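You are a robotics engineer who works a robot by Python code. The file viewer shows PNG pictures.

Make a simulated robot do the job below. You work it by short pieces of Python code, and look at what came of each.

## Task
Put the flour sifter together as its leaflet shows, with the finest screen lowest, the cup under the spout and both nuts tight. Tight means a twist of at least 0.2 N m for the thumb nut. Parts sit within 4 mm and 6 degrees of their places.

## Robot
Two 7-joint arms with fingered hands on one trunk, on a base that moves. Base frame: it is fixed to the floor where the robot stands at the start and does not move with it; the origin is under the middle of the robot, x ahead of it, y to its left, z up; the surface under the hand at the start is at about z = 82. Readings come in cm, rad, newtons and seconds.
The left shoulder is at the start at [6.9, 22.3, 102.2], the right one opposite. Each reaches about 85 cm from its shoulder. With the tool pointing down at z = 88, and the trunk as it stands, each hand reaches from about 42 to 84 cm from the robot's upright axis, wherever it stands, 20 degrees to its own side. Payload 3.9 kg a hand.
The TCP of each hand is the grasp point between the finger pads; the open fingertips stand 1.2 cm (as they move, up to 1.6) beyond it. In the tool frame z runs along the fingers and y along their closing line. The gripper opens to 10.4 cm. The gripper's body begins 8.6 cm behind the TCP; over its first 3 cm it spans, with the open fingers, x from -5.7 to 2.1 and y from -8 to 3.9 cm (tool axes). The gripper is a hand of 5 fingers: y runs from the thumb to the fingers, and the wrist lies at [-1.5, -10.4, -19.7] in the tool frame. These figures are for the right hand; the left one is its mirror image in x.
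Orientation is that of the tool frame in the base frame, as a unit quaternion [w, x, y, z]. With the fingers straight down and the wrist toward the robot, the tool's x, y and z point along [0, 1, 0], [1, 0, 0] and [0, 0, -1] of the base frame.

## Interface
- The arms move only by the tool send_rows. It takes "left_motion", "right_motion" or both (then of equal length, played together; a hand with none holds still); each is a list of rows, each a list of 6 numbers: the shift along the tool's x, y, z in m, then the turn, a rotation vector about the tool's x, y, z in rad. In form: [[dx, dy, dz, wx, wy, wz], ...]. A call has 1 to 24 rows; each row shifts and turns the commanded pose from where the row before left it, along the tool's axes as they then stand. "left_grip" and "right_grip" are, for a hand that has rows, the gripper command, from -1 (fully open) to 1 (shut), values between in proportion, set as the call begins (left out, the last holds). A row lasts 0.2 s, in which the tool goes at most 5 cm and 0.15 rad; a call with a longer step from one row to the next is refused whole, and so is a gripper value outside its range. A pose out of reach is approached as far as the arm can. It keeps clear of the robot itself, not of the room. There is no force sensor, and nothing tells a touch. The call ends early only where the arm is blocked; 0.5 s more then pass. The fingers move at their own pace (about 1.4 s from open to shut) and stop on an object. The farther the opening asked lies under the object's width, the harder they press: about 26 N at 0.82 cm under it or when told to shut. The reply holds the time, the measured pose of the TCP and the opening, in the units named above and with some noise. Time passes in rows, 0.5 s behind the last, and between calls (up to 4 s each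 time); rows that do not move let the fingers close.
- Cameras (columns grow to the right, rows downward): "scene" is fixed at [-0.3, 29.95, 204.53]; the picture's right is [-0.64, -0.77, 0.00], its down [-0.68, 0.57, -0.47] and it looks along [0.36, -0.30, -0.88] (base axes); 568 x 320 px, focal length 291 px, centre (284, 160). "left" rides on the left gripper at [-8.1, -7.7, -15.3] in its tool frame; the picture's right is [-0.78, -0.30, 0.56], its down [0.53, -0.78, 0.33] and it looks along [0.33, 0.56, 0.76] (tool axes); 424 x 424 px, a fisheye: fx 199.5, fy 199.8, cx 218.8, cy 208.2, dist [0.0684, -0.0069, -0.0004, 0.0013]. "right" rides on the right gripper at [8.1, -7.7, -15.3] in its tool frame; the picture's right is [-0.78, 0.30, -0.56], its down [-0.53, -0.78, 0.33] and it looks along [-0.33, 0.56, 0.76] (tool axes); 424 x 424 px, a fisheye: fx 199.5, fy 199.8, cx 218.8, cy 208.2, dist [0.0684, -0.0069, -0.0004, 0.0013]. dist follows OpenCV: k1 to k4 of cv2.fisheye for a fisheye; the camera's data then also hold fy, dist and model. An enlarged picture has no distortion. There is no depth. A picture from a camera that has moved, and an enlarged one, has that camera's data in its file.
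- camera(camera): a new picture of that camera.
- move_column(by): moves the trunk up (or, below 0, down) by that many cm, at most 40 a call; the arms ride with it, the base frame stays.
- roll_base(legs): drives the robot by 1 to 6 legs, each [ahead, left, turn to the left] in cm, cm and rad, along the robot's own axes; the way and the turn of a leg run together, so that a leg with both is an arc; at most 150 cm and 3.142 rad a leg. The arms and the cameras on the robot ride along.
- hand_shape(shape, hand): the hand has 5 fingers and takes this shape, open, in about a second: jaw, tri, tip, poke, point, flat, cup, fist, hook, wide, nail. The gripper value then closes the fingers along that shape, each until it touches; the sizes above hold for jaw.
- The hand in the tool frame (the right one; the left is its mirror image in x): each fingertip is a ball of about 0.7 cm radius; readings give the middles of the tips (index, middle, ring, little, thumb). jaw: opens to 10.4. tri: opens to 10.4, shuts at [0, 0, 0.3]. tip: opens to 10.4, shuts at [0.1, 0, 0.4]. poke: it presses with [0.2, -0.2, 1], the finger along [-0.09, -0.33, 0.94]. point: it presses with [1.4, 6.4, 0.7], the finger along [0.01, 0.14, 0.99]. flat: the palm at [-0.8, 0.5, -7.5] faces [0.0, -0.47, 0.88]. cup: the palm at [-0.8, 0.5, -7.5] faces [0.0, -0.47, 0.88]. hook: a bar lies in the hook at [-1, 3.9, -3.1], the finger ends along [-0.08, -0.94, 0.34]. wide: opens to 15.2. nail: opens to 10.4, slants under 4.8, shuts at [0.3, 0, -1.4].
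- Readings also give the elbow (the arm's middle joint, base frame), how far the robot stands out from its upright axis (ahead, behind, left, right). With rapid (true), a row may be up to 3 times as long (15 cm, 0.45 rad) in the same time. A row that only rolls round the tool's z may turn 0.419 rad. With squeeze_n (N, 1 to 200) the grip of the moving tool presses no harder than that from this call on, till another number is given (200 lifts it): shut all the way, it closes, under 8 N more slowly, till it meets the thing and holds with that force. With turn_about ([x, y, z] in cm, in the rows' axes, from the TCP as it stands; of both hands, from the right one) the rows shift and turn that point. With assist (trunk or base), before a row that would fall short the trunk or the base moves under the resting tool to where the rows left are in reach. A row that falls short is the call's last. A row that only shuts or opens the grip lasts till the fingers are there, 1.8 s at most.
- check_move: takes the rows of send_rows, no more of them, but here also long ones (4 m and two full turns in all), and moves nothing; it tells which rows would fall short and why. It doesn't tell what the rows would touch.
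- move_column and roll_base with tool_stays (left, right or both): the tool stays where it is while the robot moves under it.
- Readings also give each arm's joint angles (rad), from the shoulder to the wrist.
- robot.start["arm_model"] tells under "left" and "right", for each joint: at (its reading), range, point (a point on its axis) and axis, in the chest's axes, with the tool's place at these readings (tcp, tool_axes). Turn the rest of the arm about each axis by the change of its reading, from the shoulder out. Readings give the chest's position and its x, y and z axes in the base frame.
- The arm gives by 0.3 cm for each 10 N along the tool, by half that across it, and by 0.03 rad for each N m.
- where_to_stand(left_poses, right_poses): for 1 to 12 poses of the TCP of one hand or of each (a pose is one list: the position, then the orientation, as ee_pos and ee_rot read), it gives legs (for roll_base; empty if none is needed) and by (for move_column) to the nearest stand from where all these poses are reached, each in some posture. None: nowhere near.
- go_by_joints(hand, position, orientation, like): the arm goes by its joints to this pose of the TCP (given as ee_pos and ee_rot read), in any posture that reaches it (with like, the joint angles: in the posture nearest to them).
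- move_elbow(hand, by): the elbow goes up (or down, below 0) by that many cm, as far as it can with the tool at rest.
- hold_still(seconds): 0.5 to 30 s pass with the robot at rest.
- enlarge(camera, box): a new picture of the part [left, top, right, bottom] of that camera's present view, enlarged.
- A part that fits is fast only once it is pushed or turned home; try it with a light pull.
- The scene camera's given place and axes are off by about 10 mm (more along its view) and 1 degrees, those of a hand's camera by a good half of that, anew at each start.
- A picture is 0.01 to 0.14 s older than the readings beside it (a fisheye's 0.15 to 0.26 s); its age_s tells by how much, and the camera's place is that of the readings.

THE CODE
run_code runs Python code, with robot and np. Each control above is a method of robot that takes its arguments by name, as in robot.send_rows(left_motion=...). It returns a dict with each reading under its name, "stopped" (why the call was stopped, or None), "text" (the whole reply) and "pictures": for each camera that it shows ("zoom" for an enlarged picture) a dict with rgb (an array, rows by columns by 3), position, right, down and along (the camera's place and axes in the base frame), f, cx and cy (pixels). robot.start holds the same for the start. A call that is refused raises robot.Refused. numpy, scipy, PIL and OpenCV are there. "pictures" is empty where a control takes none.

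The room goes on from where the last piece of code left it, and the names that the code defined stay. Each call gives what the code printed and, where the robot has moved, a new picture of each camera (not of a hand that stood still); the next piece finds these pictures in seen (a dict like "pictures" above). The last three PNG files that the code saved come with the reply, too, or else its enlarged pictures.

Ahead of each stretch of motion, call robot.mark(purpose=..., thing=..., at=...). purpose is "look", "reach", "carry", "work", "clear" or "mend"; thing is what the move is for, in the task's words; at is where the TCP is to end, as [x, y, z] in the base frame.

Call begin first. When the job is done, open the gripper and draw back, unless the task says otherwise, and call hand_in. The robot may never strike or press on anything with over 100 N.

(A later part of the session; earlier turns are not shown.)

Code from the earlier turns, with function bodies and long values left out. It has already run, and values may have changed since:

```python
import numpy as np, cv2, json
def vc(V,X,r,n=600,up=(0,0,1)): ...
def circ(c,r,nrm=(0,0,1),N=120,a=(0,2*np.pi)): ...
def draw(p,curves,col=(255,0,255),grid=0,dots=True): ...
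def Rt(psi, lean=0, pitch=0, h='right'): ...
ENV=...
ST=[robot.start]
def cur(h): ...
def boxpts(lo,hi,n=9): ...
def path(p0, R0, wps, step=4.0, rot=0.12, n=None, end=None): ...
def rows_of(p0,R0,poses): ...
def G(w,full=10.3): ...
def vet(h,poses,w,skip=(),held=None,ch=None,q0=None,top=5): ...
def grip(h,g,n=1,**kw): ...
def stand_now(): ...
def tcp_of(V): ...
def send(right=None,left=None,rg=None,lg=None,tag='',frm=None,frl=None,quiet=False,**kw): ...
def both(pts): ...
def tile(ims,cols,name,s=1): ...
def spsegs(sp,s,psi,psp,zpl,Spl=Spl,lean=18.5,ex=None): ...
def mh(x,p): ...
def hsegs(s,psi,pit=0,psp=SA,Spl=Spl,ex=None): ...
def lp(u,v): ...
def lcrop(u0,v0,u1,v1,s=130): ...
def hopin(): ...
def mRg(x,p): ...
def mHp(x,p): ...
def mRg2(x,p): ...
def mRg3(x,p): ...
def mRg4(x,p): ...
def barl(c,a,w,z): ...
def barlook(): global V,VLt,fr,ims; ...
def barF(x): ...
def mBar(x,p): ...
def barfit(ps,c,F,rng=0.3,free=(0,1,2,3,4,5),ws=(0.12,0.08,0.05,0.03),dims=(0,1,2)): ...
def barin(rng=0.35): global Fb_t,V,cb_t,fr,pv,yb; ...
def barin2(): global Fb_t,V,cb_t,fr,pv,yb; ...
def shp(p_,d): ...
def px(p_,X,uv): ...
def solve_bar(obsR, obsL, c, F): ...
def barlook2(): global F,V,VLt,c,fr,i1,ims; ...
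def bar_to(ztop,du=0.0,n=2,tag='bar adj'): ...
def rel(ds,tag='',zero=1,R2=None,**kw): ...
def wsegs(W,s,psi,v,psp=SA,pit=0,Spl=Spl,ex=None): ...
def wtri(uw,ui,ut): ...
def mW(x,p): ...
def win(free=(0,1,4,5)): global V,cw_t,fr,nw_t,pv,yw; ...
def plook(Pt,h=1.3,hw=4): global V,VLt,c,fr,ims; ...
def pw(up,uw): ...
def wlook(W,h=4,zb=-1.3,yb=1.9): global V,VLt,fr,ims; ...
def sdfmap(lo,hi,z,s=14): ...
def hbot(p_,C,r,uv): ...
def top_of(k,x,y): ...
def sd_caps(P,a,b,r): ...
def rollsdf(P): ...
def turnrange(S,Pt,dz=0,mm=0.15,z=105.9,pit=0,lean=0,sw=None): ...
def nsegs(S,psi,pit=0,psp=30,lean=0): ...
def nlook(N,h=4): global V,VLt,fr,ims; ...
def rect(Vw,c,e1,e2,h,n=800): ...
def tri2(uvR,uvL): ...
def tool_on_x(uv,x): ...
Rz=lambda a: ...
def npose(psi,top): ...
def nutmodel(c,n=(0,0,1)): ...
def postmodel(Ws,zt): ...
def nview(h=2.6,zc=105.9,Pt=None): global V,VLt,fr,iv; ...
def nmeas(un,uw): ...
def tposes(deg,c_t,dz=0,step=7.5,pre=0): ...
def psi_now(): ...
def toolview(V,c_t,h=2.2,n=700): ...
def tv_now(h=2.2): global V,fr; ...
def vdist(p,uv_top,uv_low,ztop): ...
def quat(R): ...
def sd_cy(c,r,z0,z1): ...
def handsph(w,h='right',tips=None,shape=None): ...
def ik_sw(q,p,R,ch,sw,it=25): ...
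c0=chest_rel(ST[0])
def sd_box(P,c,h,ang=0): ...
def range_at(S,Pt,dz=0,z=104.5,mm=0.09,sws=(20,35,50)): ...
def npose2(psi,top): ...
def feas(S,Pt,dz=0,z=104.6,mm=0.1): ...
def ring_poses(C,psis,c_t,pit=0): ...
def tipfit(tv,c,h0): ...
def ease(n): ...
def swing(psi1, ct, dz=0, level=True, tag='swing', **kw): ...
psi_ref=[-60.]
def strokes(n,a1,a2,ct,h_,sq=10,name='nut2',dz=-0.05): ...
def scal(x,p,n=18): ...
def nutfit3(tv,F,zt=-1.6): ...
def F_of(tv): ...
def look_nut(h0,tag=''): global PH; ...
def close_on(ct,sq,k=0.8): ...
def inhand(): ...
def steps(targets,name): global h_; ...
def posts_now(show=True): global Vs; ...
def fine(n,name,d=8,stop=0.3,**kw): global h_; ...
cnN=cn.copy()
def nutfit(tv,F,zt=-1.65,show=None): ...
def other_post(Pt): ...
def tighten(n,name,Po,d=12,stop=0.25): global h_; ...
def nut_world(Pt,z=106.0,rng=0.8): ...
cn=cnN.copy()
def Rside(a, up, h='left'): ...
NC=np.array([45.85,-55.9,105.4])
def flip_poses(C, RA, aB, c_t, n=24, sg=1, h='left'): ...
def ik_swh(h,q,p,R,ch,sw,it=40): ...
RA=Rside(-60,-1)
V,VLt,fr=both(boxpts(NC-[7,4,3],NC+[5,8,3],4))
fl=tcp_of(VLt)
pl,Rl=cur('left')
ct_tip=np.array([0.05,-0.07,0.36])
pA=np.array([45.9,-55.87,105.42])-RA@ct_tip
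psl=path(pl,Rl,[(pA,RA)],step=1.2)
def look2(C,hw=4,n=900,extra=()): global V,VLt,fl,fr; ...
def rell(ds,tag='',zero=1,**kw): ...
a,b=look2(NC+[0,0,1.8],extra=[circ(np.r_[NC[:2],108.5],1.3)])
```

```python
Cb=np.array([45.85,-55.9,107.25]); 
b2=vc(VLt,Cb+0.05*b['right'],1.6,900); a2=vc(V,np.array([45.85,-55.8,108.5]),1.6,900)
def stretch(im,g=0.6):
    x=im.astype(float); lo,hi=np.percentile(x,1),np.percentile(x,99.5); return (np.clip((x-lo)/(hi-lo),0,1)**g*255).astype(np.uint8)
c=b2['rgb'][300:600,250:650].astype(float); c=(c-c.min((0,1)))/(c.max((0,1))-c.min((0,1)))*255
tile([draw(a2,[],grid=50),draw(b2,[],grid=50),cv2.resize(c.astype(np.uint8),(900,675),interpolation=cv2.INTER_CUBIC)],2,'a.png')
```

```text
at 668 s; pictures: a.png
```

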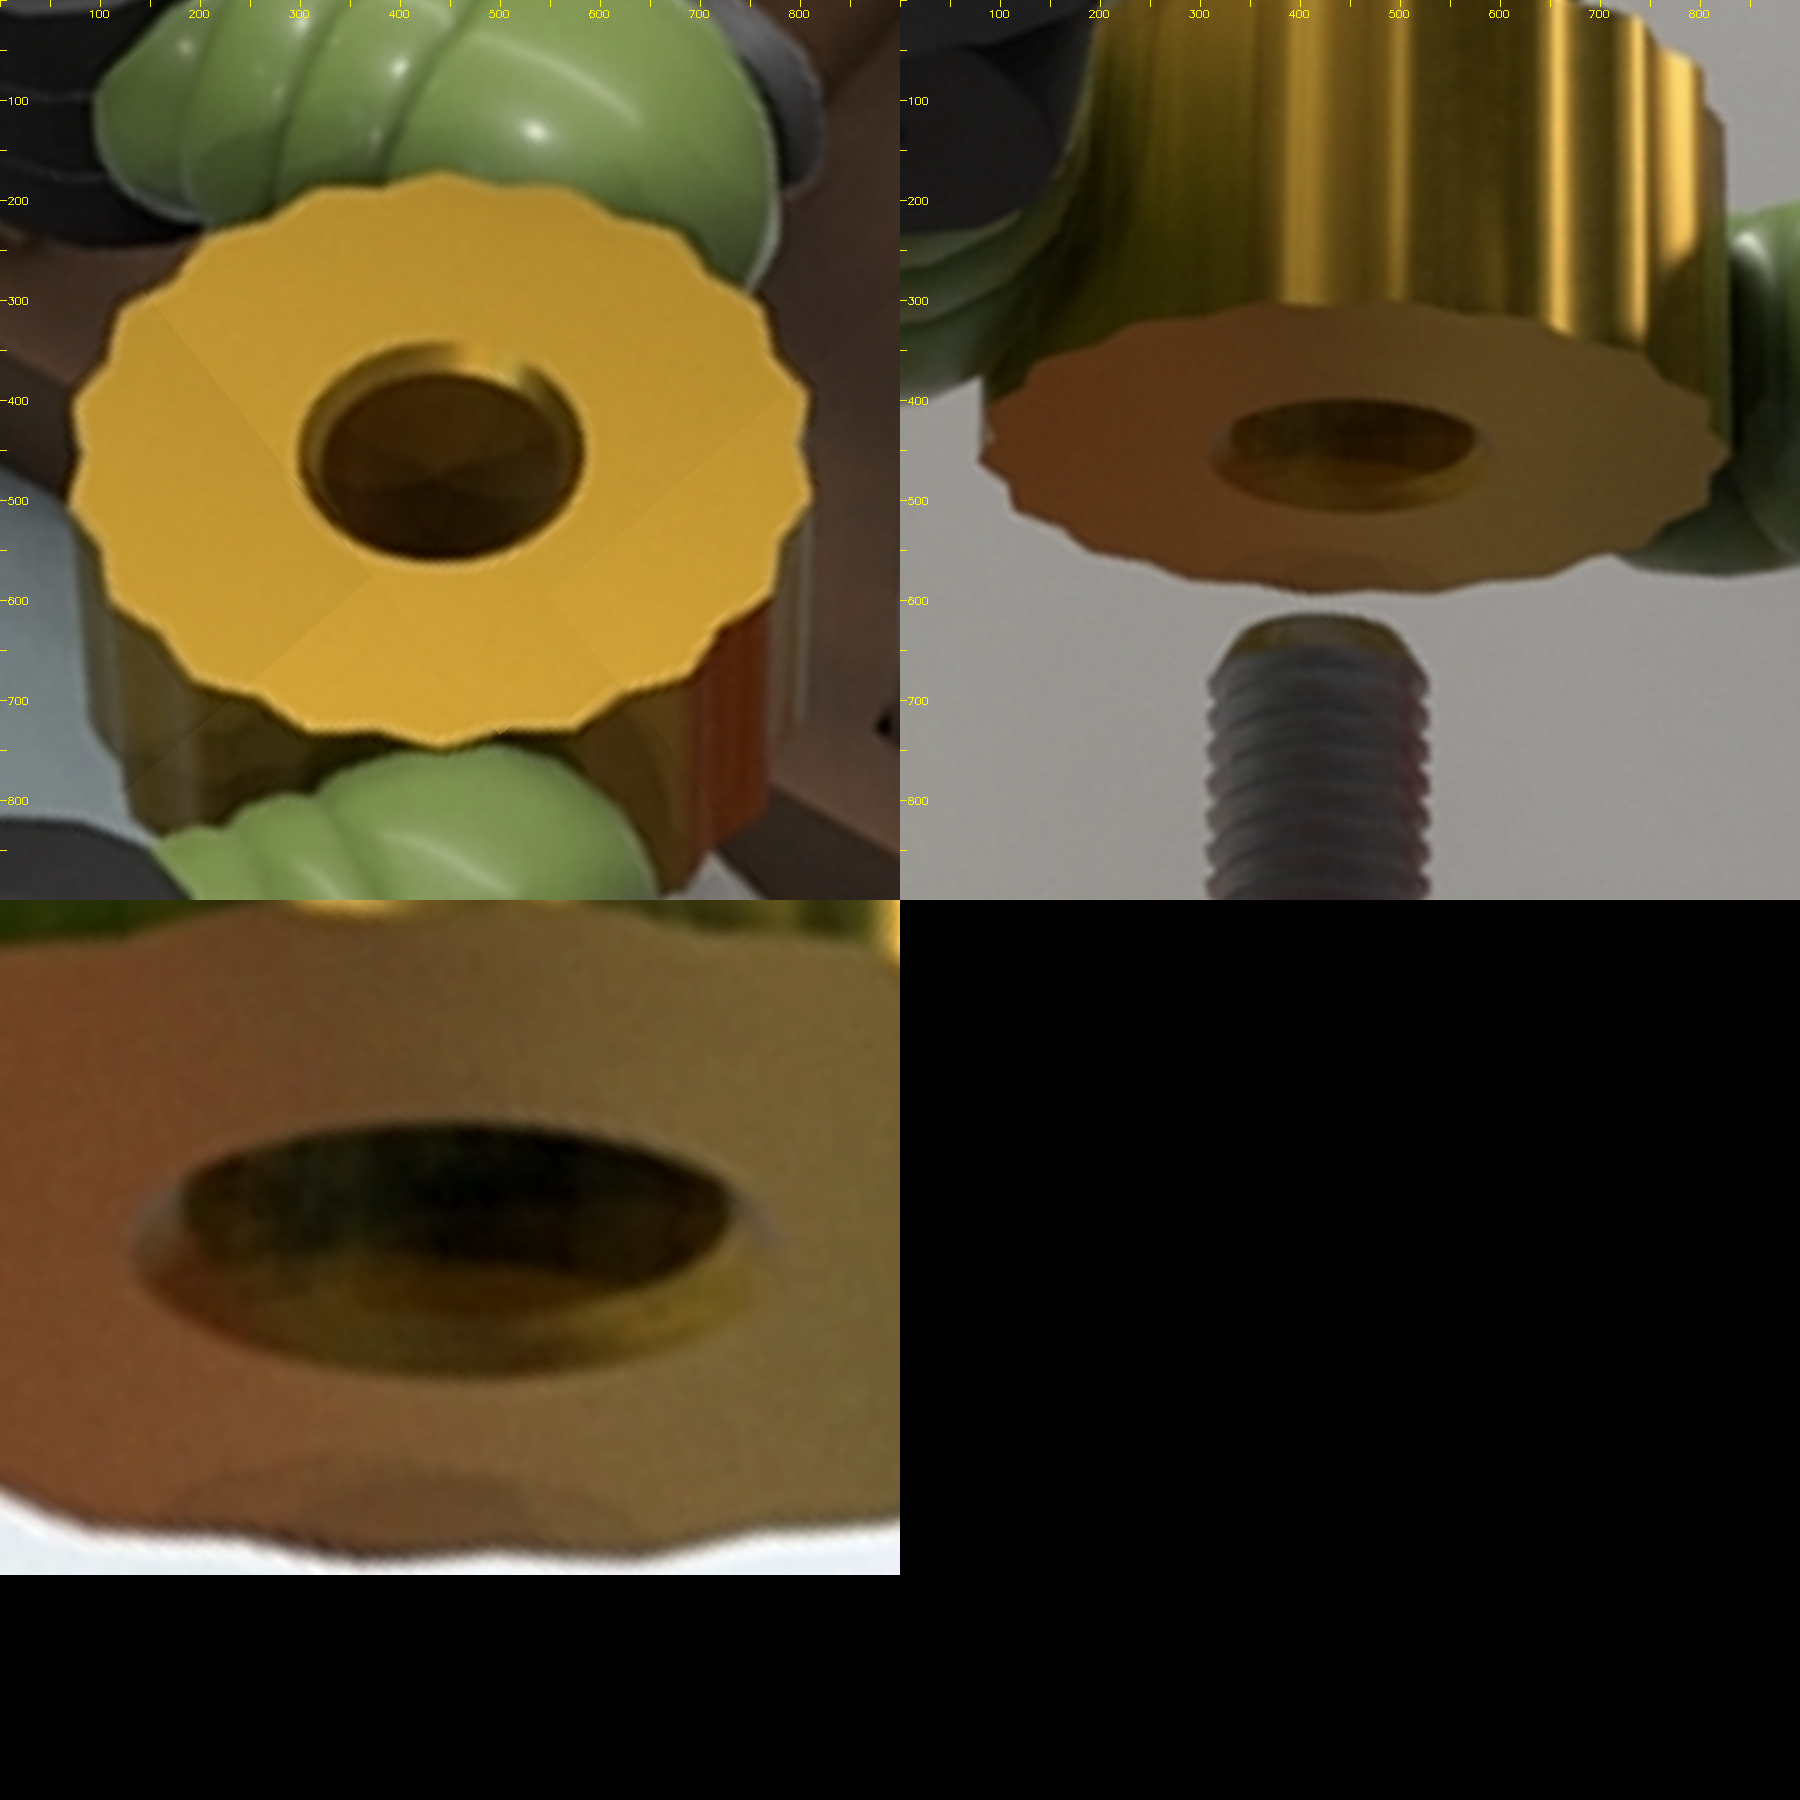

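```python
pl,Rl=cur('left'); ctn=np.array([-0.1,-0.08,0.3]); C0=pl+Rl@ctn
n=32; fp=flip_poses(np.zeros(3),RA,-102,ctn,n=n,sg=-1); fs=ease(n); psl=[]
C1=np.array([45.85,-55.9,108.6])
psl.append((pl+[0,0,0.6],Rl))
for f,(q_,R_) in zip(fs,fp):
    zz=C0[2]+0.6+(C1[2]-C0[2]-0.6)*f+2.6*np.sin(np.pi*f)**0.7
    psl.append((q_+np.r_[C0[:2]+(C1[:2]-C0[:2])*f,zz],R_))
held=np.array([[*ctn,1.45]])
vet('left',psl,2.06,skip=('nutL',),held=held,top=5); rw=rows_of(pl,Rl,psl); print(np.linalg.norm(rw[:,3:],axis=1).max())
dm=min(np.min(np.linalg.norm((handsph(2.06,'left')[0][:,:3]@a_[1].T+a_[0])[:,None]-(handsph(3.6,'right')[0][:,:3]@cur('right')[1].T+cur('right')[0])[None],axis=2)) for a_ in psl); print('hands apart',dm)
print(robot.check_move(left_motion=rows_of(pl,Rl,psl[::2]).tolist())['text'])
```

```text
rows 33 margin 0.37 (row 0 j7) dq 0.13 q [0.65, 0.0, -0.68, 1.55, 1.13, -0.57, 0.95] sw 23 elb [19.0, -15.0, 95.0] [(0.8, 'postL', 'held', 0), (1.3, 'bar', 'ring', 32), (3.3, 'hopper', 'middle', 32), (4.7, 'shaft', 'index', 0), (6.5, 'ring1', 'little', 32)]
0.10290382118386648
hands apart 7.131759894876683
every row is in reach
left fingertips at the last pose, as now bent (base frame): [[47.4, -56.3, 108.5], [46.9, -49.9, 107.7], [46.7, -49.0, 106.0], [46.7, -48.5, 104.8], [43.9, -55.5, 108.5]]
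at 668 s; pictures: scene
```

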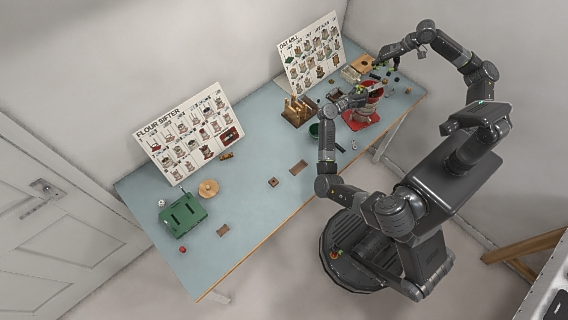

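```python
robot.mark(purpose='mend',thing='thumb nut',at=np.round(psl[-1][0],1).tolist())
r=send(left=psl+psl[-1:],frl=(pl,Rl),tag='nut1 turned over'); print(r['left_fingertips'])
a,b=look2(NC+[0,0,2.0],extra=[circ(C1+[0,0,0.62],1.3),circ(np.r_[NC[:2],106.35],0.295,N=20)])
```

```text
t 675.8 stopped None base [-2.49, -36.32, 0.001] chest [-5.05, -36.53, 120.18]
  left [45.8, -55.55, 108.45] [-0.444, -0.547, -0.448, 0.55] w 2.05 q [0.7, 0.06, -0.75, 1.58, 1.09, -0.52, 1.09] elb [20.64, -12.85, 95.47] sw 29
  err left [-0.19  0.07 -0.05] [0.1  0.39 0.23]
[[0.05, 1.7, 0.41], [0.78, -0.22, -5.87], [2.46, -0.51, -6.62], [3.71, -0.64, -7.16], [0.01, -1.89, 0.26]]
tips [[47.29, -56.41, 108.24], [43.81, -55.54, 108.31]]
at 676 s; pictures: scene, left, a.png
```

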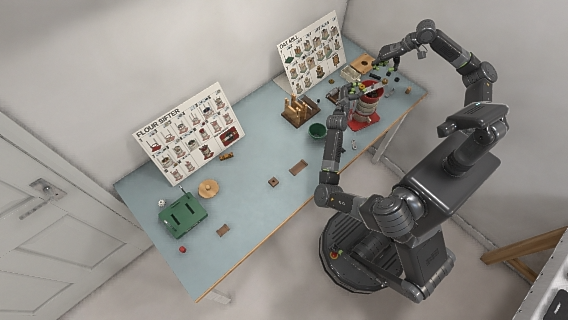

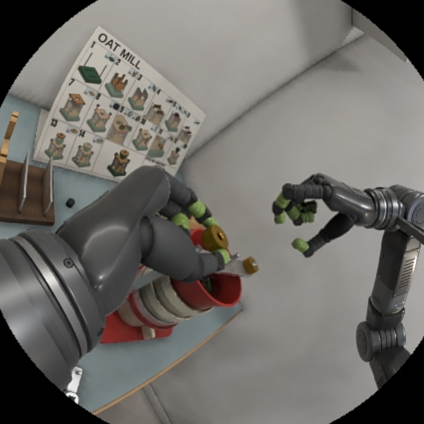

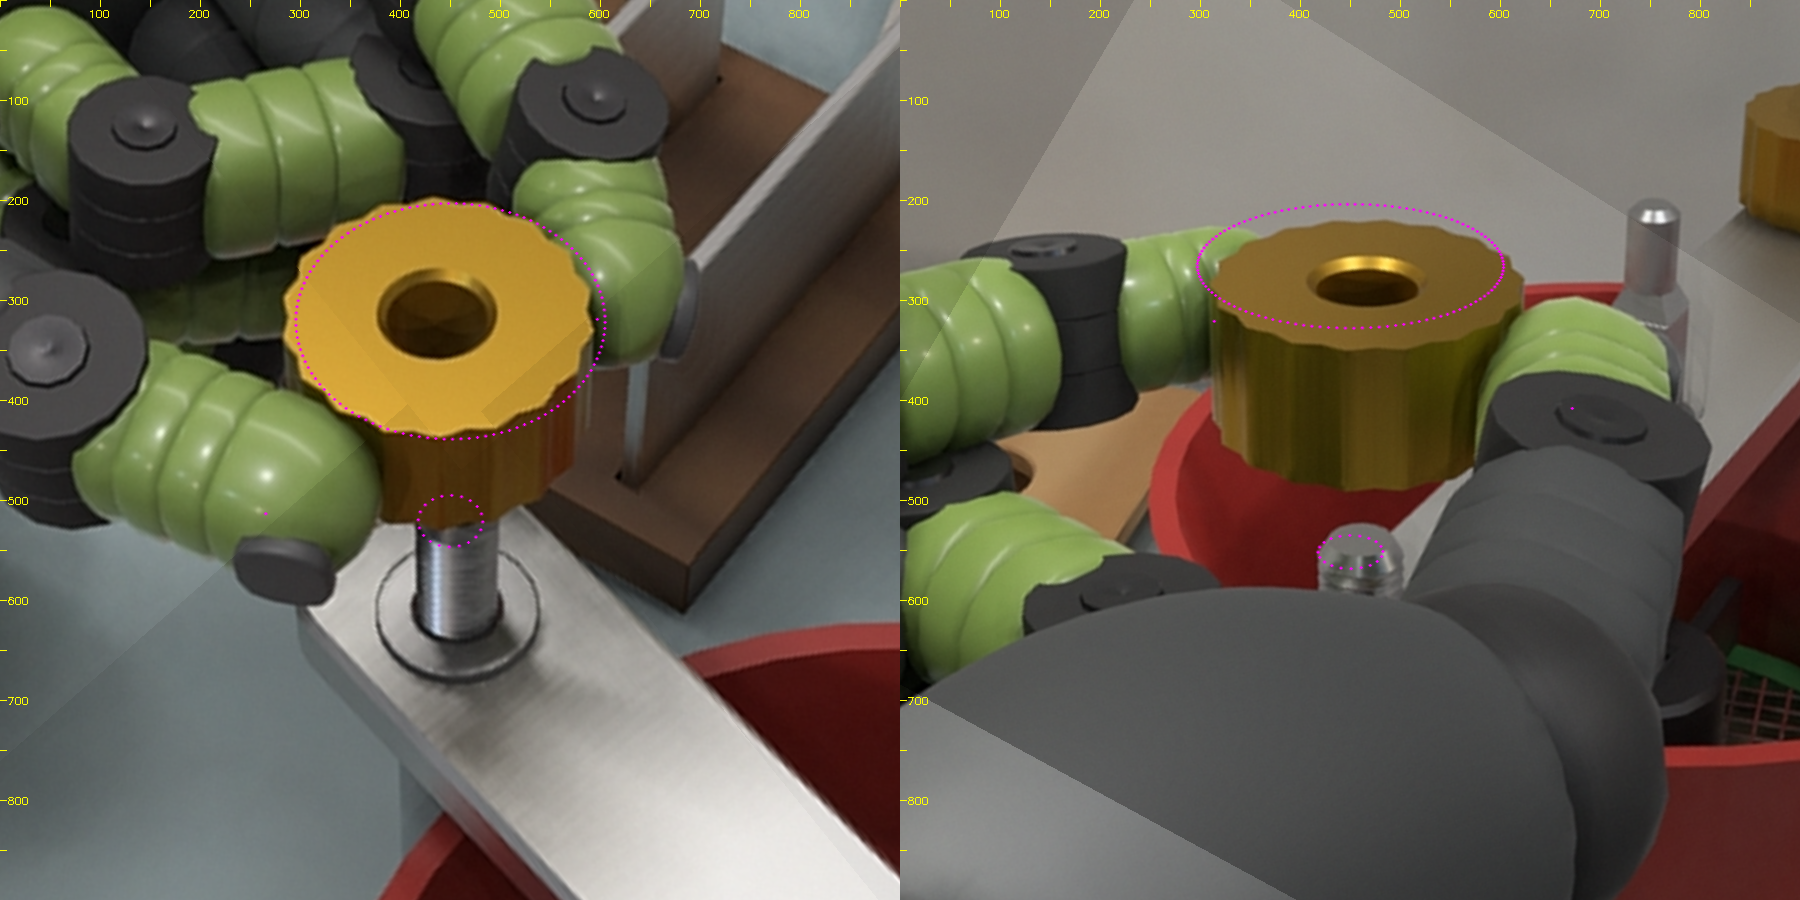

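```python
def lat(a,b,du_a,du_b,hw=4,n=900):
    A=np.array([a['right'][:2],b['right'][:2]]); d=np.linalg.solve(A,np.array([du_a,du_b])*2*hw/n); print('offset',np.round(d,2),'cond',np.round(A,2).tolist()); return np.r_[d,0]
d=lat(a,b,437-457,467-461)
r=rell([-0.6*d+[0,0,-0.5],-d+[0,0,-0.95]],'nut1 near tip',zero=2)
a,b=look2(NC+[0,0,1.3],hw=2.5)
```

```text
offset [-0.1   0.15] cond [[0.62, -0.79], [-0.96, -0.29]]
t 676.7 stopped None base [-2.49, -36.32, 0.001] chest [-4.93, -36.3, 119.34]
  left [45.94, -55.71, 107.46] [-0.445, -0.547, -0.448, 0.549] w 2.05 q [0.73, 0.09, -0.8, 1.58, 1.09, -0.48, 1.12] elb [21.4, -12.6, 95.48] sw 32
  err left [ 0.04 -0.01 -0.04] [-0.01 -0.11  0.11]
[[0.05, 1.7, 0.41], [0.78, -0.22, -5.87], [2.46, -0.51, -6.62], [3.71, -0.64, -7.16], [0.01, -1.89, 0.26]]
tips [[47.62, -56.48, 107.46], [44.13, -55.61, 107.51]]
at 677 s; pictures: scene, left, a.png
```

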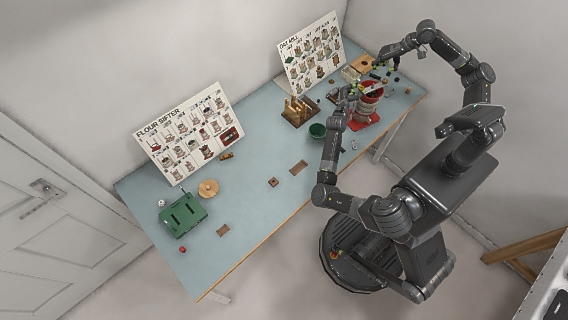

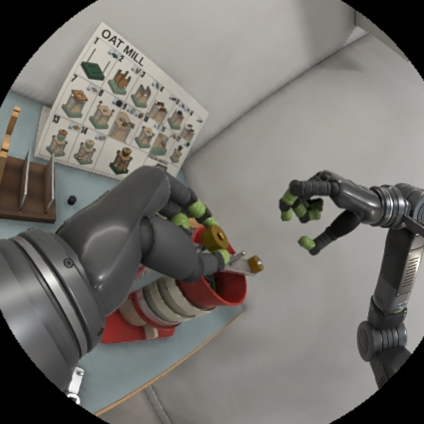

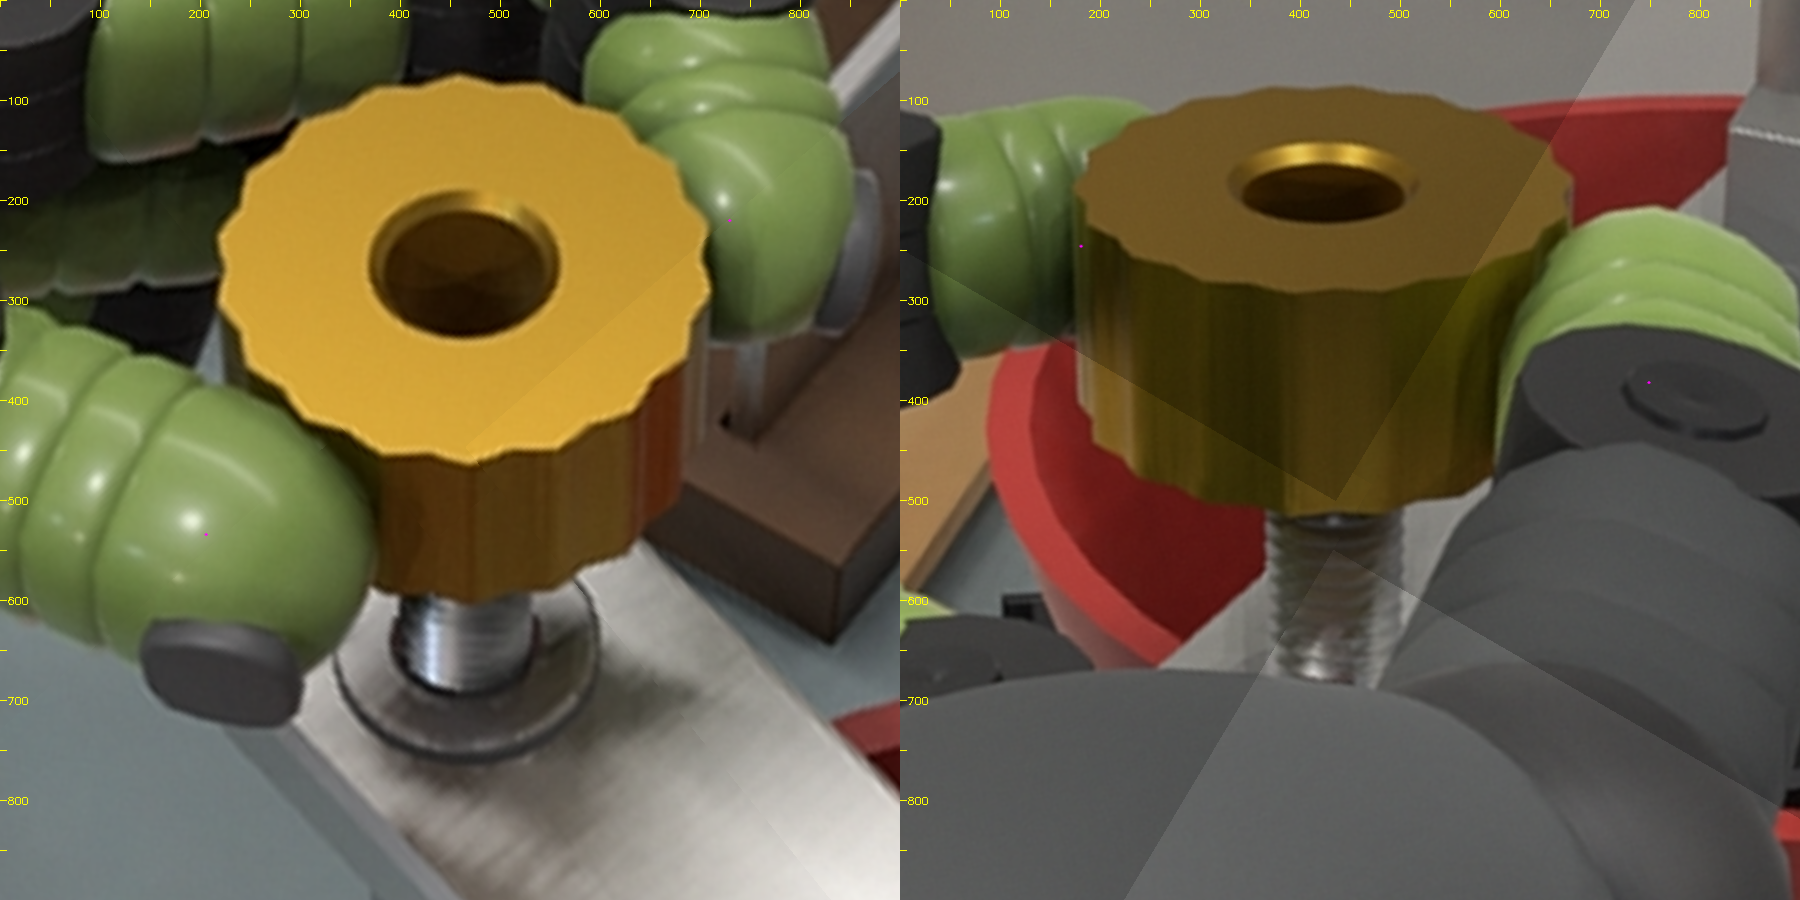

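```python
d=lat(a,b,-1,-11,hw=2.5)
r=rell([-d+[0,0,-0.3],-d+[0,0,-0.6],-d+[0,0,-0.85],-d+[0,0,-1.05]],'nut1 on tip',zero=2)
a,b=look2(NC+[0,0,1.0],hw=2.5)
```

```text
offset [0.05 0.05] cond [[0.62, -0.79], [-0.96, -0.28]]
t 678.0 stopped None base [-2.49, -36.32, 0.001] chest [-4.92, -36.3, 119.33]
  left [45.9, -55.79, 106.56] [-0.445, -0.547, -0.448, 0.549] w 2.04 q [0.72, 0.09, -0.81, 1.57, 1.12, -0.46, 1.09] elb [21.16, -12.45, 95.23] sw 32
  err left [ 0.01 -0.03  0.15] [0. 0. 0.]
[[0.05, 1.7, 0.41], [0.79, -0.16, -5.9], [2.46, -0.51, -6.62], [3.71, -0.64, -7.16], [0.01, -1.89, 0.26]]
tips [[47.57, -56.57, 106.38], [44.09, -55.69, 106.45]]
at 678 s; pictures: scene, left, a.png
```

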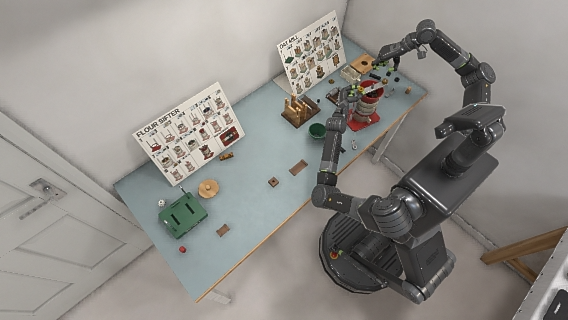

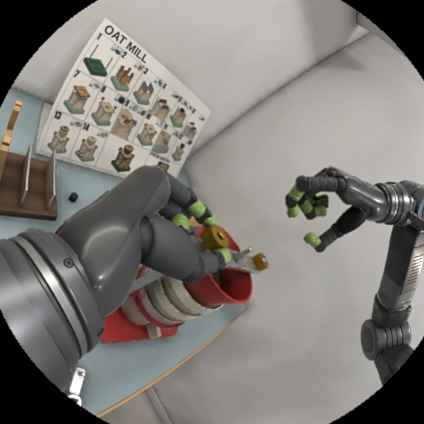

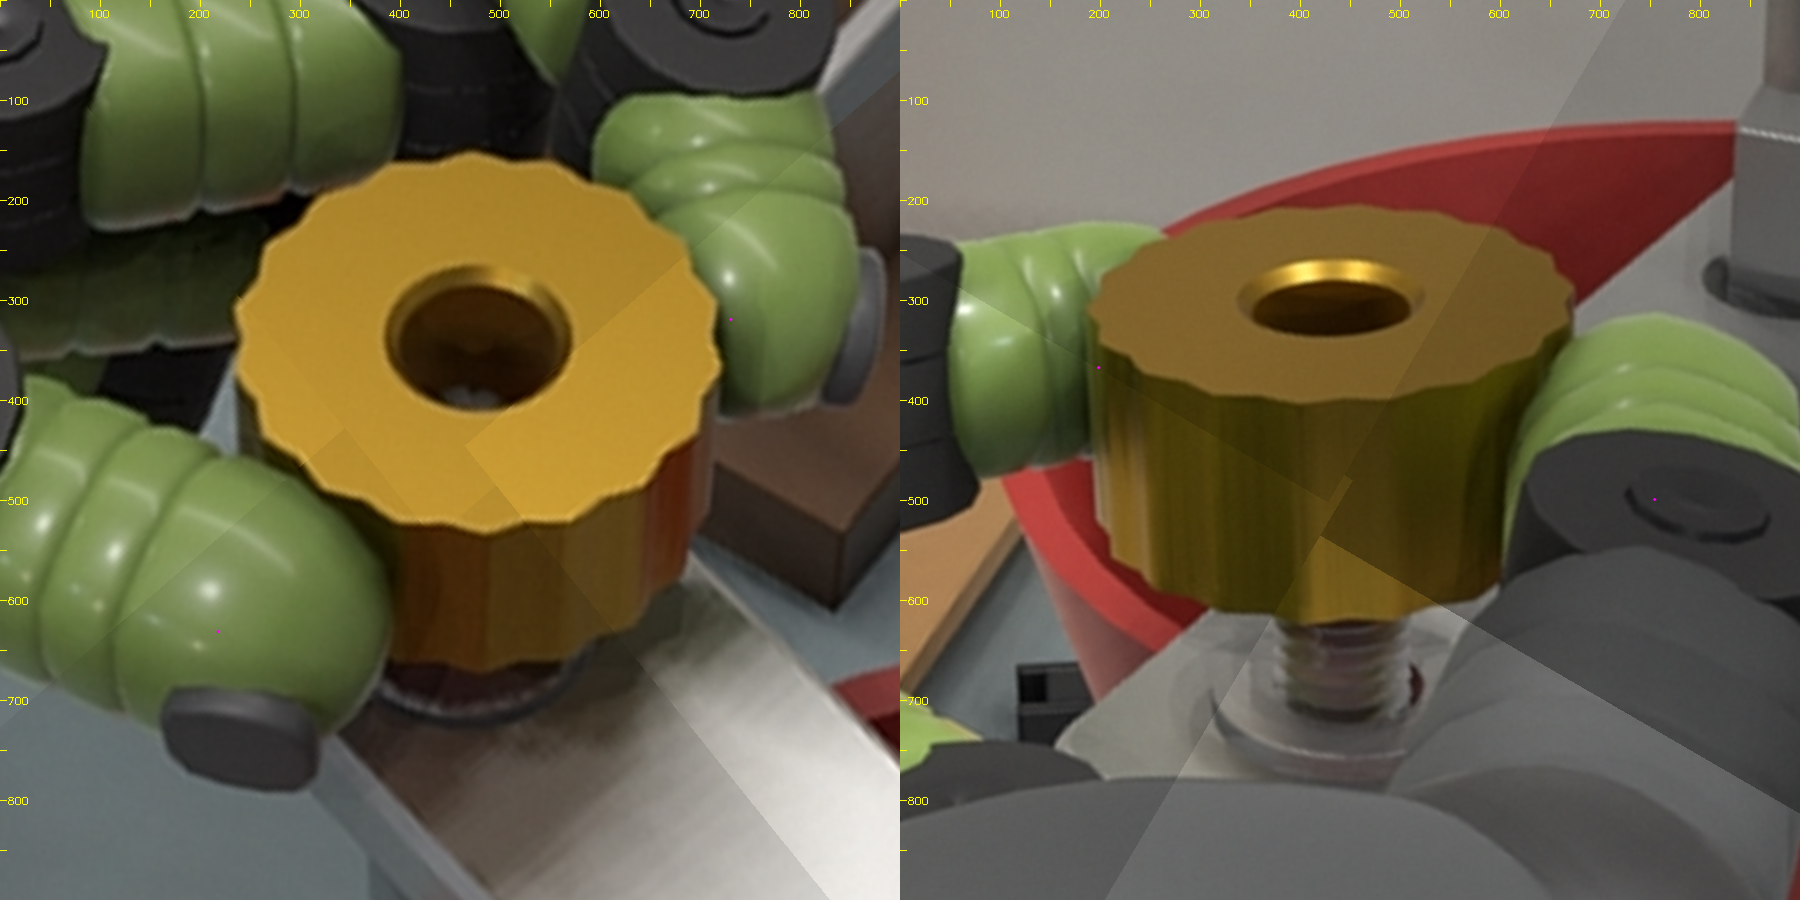

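```python
robot.mark(purpose='work',thing='thumb nut',at=[46.0,-55.8,105.7])
pl,Rl=cur('left'); Cn=pl+Rl@ctn; n=10
psl=[(Cn+Rz(-18*f)@(pl-Cn)+[0,0,-0.85*f],Rz(-18*f)@Rl) for f in np.arange(1,n+1)/n]
vet('left',psl,2.05,skip=('nutL','postL'),top=3)
r=send(left=psl+psl[-1:]*2,frl=(pl,Rl),tag='nut1 start thread'); print(r['left_fingertips'])
a,b=look2(NC+[0,0,0.6],hw=2.5)
```

```text
rows 10 margin 0.41 (row 9 j2) dq 0.11 q [0.83, 0.01, -0.74, 1.24, 1.8, -0.77, 0.41] sw 31 elb [24.0, -15.0, 98.0] [(0.4, 'bar', 'ring', 4), (1.5, 'hopper', 'thumb', 9), (4.5, 'ring1', 'little', 9)]
t 680.5 stopped None base [-2.49, -36.32, 0.001] chest [-4.92, -36.3, 119.32]
  left [45.99, -55.65, 105.8] [-0.352, -0.612, -0.355, 0.613] w 1.98 q [0.84, 0.02, -0.74, 1.24, 1.82, -0.77, 0.41] elb [23.6, -14.46, 97.73] sw 31
  err left [0.01 0.2  0.09] [ 0.   -0.05 -0.36]
[[-0.03, 1.62, 0.45], [0.79, -0.16, -5.9], [2.46, -0.51, -6.62], [3.71, -0.64, -7.16], [-0.09, -1.88, 0.28]]
tips [[47.13, -57.01, 105.74], [44.18, -55.11, 105.81]]
at 681 s; pictures: scene, left, a.png
```

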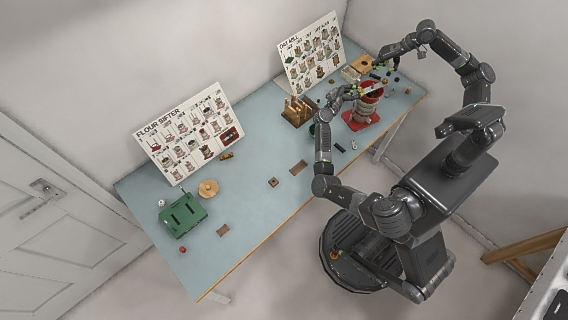

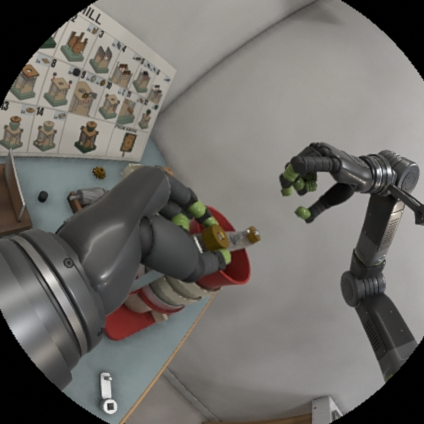

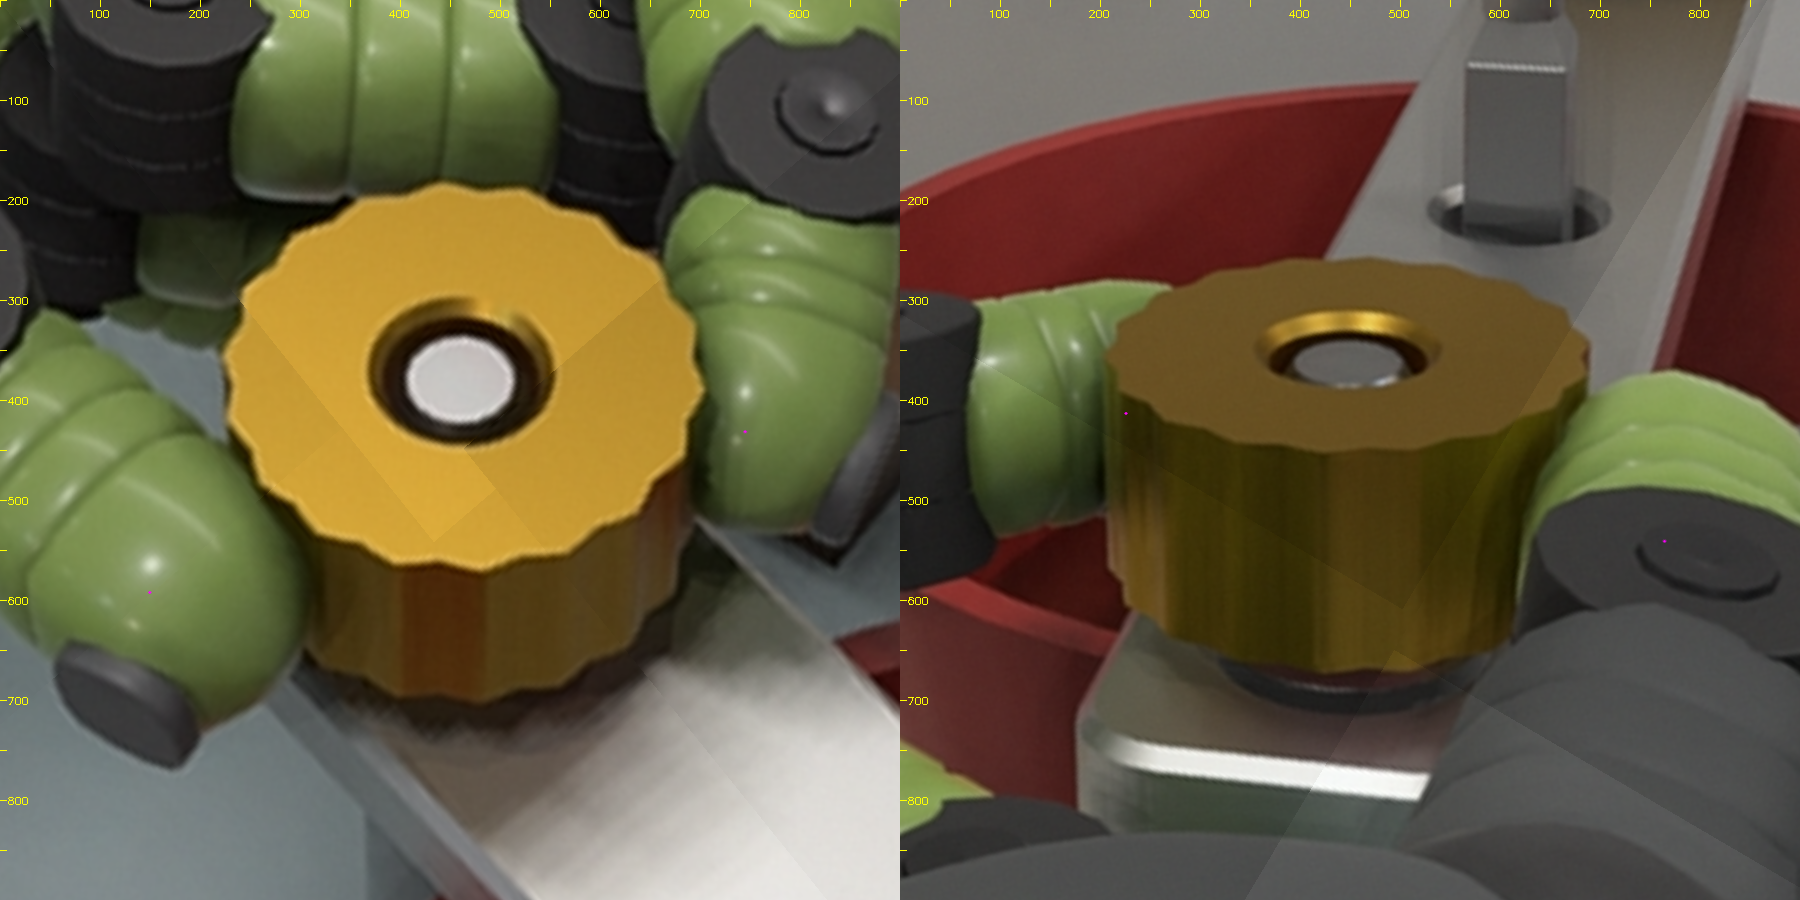

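```python
robot.mark(purpose='clear',thing='thumb nut',at=[43,-37,108])
r=grip('left',G(4.6))
pl,Rl=cur('left'); p,R=cur('right')
psl=path(pl,Rl,[(pl-3*Rl[:,2]+[0,0,0.5],Rl),(np.array([44.,-37,108]),Rside(-102,1))],step=2.5)
NL=np.array([45.85,-55.88,106.4]); Rh=Rt(95); ph=NL+[0,0,2.3]-Rh@cn
psr=[(p,R)]*4+path(p,R,[(np.array([45.8,-58.5,111.5]),Rt(85)),(ph+[0,0,1.5],Rh),(ph,Rh)],step=2.5); n=max(len(psl),len(psr))+1
psl+=psl[-1:]*(n-len(psl)); psr+=psr[-1:]*(n-len(psr))
vet('left',psl,4.6,skip=('nutL','postL'),top=3); vet('right',psr,3.6,skip=(),top=4)
def apart(psl,psr,wl,wr):
    A,B=handsph(wl,'left')[0],handsph(wr,'right')[0]
    return min(np.min(np.linalg.norm((A[:,:3]@a_[1].T+a_[0])[:,None]-(B[:,:3]@b_[1].T+b_[0])[None],axis=2)-A[:,3:]-B[:,3][None]) for a_,b_ in zip(psl,psr))
print('apart',apart(psl,psr,4.6,3.6),n)
print(robot.check_move(left_motion=rows_of(pl,Rl,psl).tolist(),right_motion=rows_of(p,R,psr).tolist())['text'])
a,b=look2(NC+[0,0,0.6],hw=2.5)
```

```text
grip t 682.4 None w 4.52 [[-0.04, 3.05, 0.36], [0.77, -0.35, -4.74], [2.51, -0.69, -5.43], [3.69, -0.83, -6.19], [0.0, -3.1, 0.28]]
  rows 16 margin 0.42 (row 0 j2) dq 0.10 q [0.6, 0.56, -0.62, 1.86, 1.65, -0.55, 0.82] sw 45 elb [16.0, 3.0, 96.0] [(0.8, 'bar', 'thumb', 0), (1.6, 'hopper', 'index', 0), (5.4, 'ring1', 'little', 0)]
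  rows 16 margin 0.38 (row 12 j6) dq 0.10 q [1.42, 0.75, -1.03, 1.4, 1.92, -1.61, -0.97] sw 66 elb [24.0, -80.0, 116.0] [(1.7, 'nutL', 'thumb', 14), (1.8, 'postL', 'index', 14), (2.3, 'shaft', 'thumb', 14), (3.0, 'bar', 'thumb', 14)]
apart 9.74106934986807 16
every row is in reach
left fingertips at the last pose, as now bent (base frame): [[46.8, -38.1, 108.1], [44.6, -32.4, 107.3], [44.4, -31.5, 105.6], [44.5, -30.8, 104.4], [40.9, -36.7, 108.1]]
right fingertips at the last pose, as now bent (base frame): [[45.8, -53.1, 108.4], [47.1, -55.9, 111.7], [48.7, -56.1, 112.6], [49.8, -56.2, 113.2], [46.2, -58.2, 108.5]]
tips [[48.38, -57.59, 105.49], [43.09, -54.45, 105.48]]
at 682 s; pictures: scene, left, a.png
```

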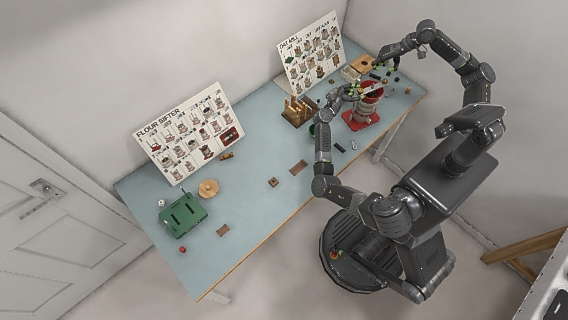

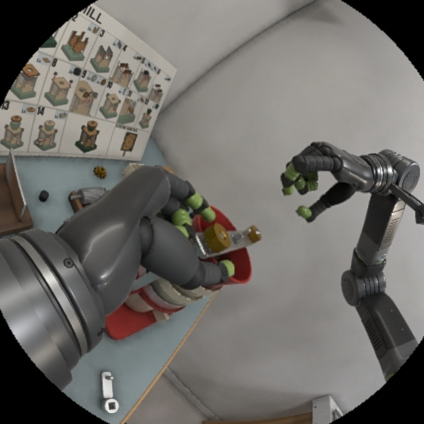

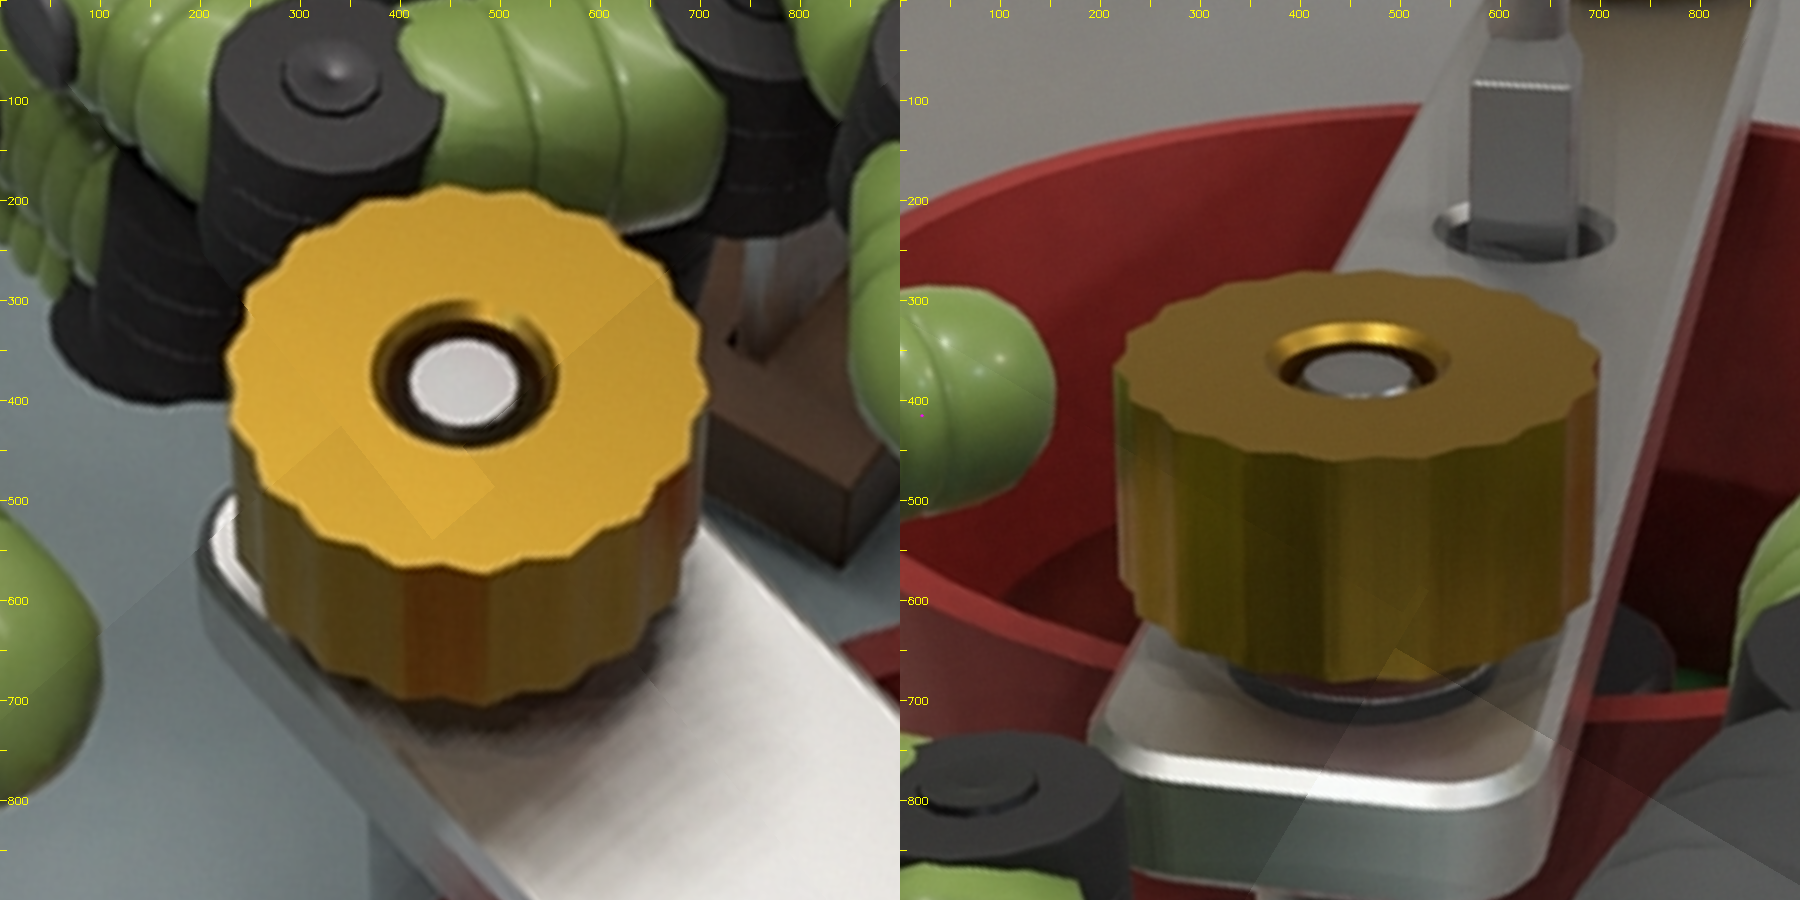

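```python
robot.mark(purpose='reach',thing='thumb nut',at=np.round(ph-[0,0,2.3],1).tolist())
r=send(right=psr,left=psl,frm=(p,R),frl=(pl,Rl),tag='over nut1'); psi_ref[0]=95
cn=np.array([0.32,-0.19,0.6]); i_,ct,h_=look_nut(-0.07,'hover'); cn=cnN.copy()
tile([i_],1,'a.png')
```

```text
t 685.8 stopped None base [-2.49, -36.32, 0.001] chest [-4.79, -36.11, 118.89]
  right [46.1, -55.55, 107.13] [0.001, -0.042, 0.999, 0.0] w 3.56 q [1.42, 0.74, -1.01, 1.41, 1.91, -1.62, -0.94] elb [23.72, -79.3, 115.55] sw 65
  left [43.94, -36.9, 108.17] [0.445, 0.552, 0.444, -0.549] w 4.52 q [0.6, 0.56, -0.6, 1.87, 1.64, -0.56, 0.83] elb [15.84, 2.47, 96.25] sw 45
  err right [-0.05  0.11  0.13] [ 0.   -0.11 -0.19]
  err left [-0.06  0.1   0.17] [ 0.09 -0.24 -0.16]
    hover nut in tool [ 0.2  -0.24  0.71] tip -0.082 phase 2.7 in hand 7.6 psi 95.0 z 107.13 w 3.56
at 686 s; pictures: scene, right, left, a.png
```

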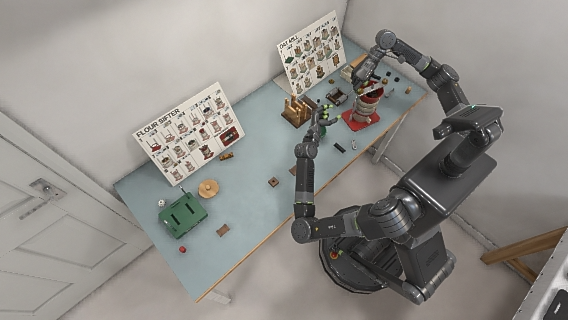

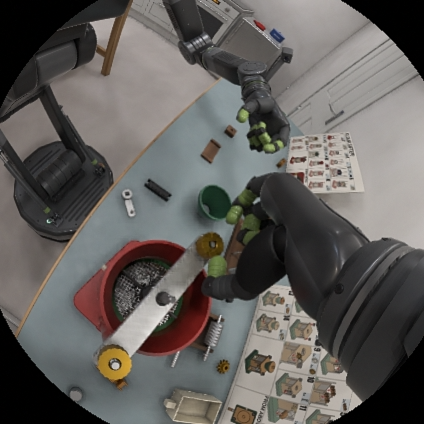

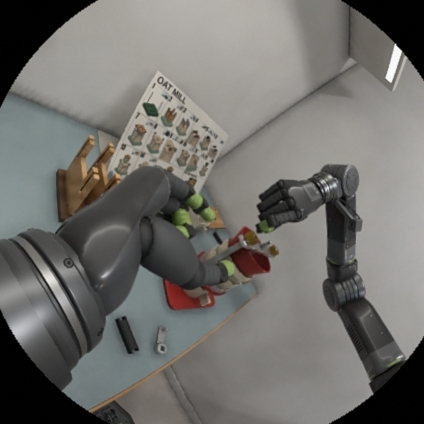

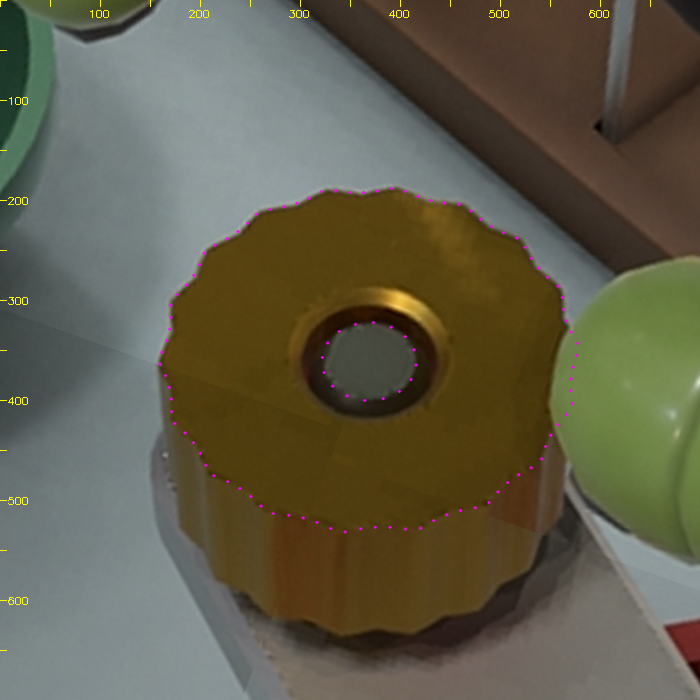

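```python
p,R=cur('right'); e=R@(ct-np.array([0.32,-0.19,-1.68]))
r=rel([e*[1,1,0.3],e*[1,1,0.7],e],'down',zero=1)
i_,ct,h_=look_nut(h_,'down')
ENV['nutR']=(lambda P,f=ENV['nutL']: f(P-np.array([42.92-45.67,-69.45+55.8,0])))
p,R=cur('right'); ps=tposes(160,cn,dz=-0.055,step=8.3)
vet('right',ps,3.5,skip=('nutL','postL'),top=4)
print(robot.check_move(right_motion=rows_of(p,R,ps).tolist())['text'])
print('apart',apart([cur('left')]*len(ps),ps,4.6,3.6))
print(feas(stand_now(),NL,dz=ST[0]['chest position'][2]-c0[0][2]), c0[0])
tile([i_],1,'a.png')
```

```text
t 686.8 stopped None base [-2.49, -36.32, 0.001] chest [-4.77, -36.09, 118.89]
  right [46.4, -55.77, 104.53] [0.0, -0.042, 0.999, 0.0] w 3.56 q [1.37, 0.75, -1.01, 1.42, 1.89, -1.59, -0.97] elb [23.7, -79.69, 114.24] sw 66
  err right [ 0.17 -0.18 -0.21] [-0.    0.11  0.  ]
[[0.24, 2.54, -1.39], [-0.93, -0.39, -4.66], [-2.49, -0.7, -5.58], [-3.6, -0.88, -6.22], [0.2, -2.61, -1.54]]
    down nut in tool [ 0.39 -0.15 -1.68] tip -0.078 phase 2.7 in hand 7.8 psi 94.9 z 104.53 w 3.56
  rows 21 margin -0.27 (row 20 j6) dq 0.19 q [1.43, 0.54, -1.18, 1.78, 0.88, -2.27, 2.02] sw 72 elb [28.0, -73.0, 115.0] [(0.4, 'bar', 'thumb', 18), (0.7, 'shaft', 'thumb', 2), (1.4, 'hopper', 'thumb', 0), (4.9, 'sp1', 'thumb', 2)]
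every row is in reach
right fingertips at the last pose, as now bent (base frame): [[47.0, -58.3, 106.0], [44.7, -56.2, 109.3], [43.2, -56.6, 110.2], [42.1, -56.8, 110.8], [44.8, -53.7, 106.1]]
apart 10.82590306805602
(145, -50, '97553333355799') [-1.70731309e+00  7.12883098e-02  1.18820000e+02]
at 687 s; pictures: scene, right, a.png
```

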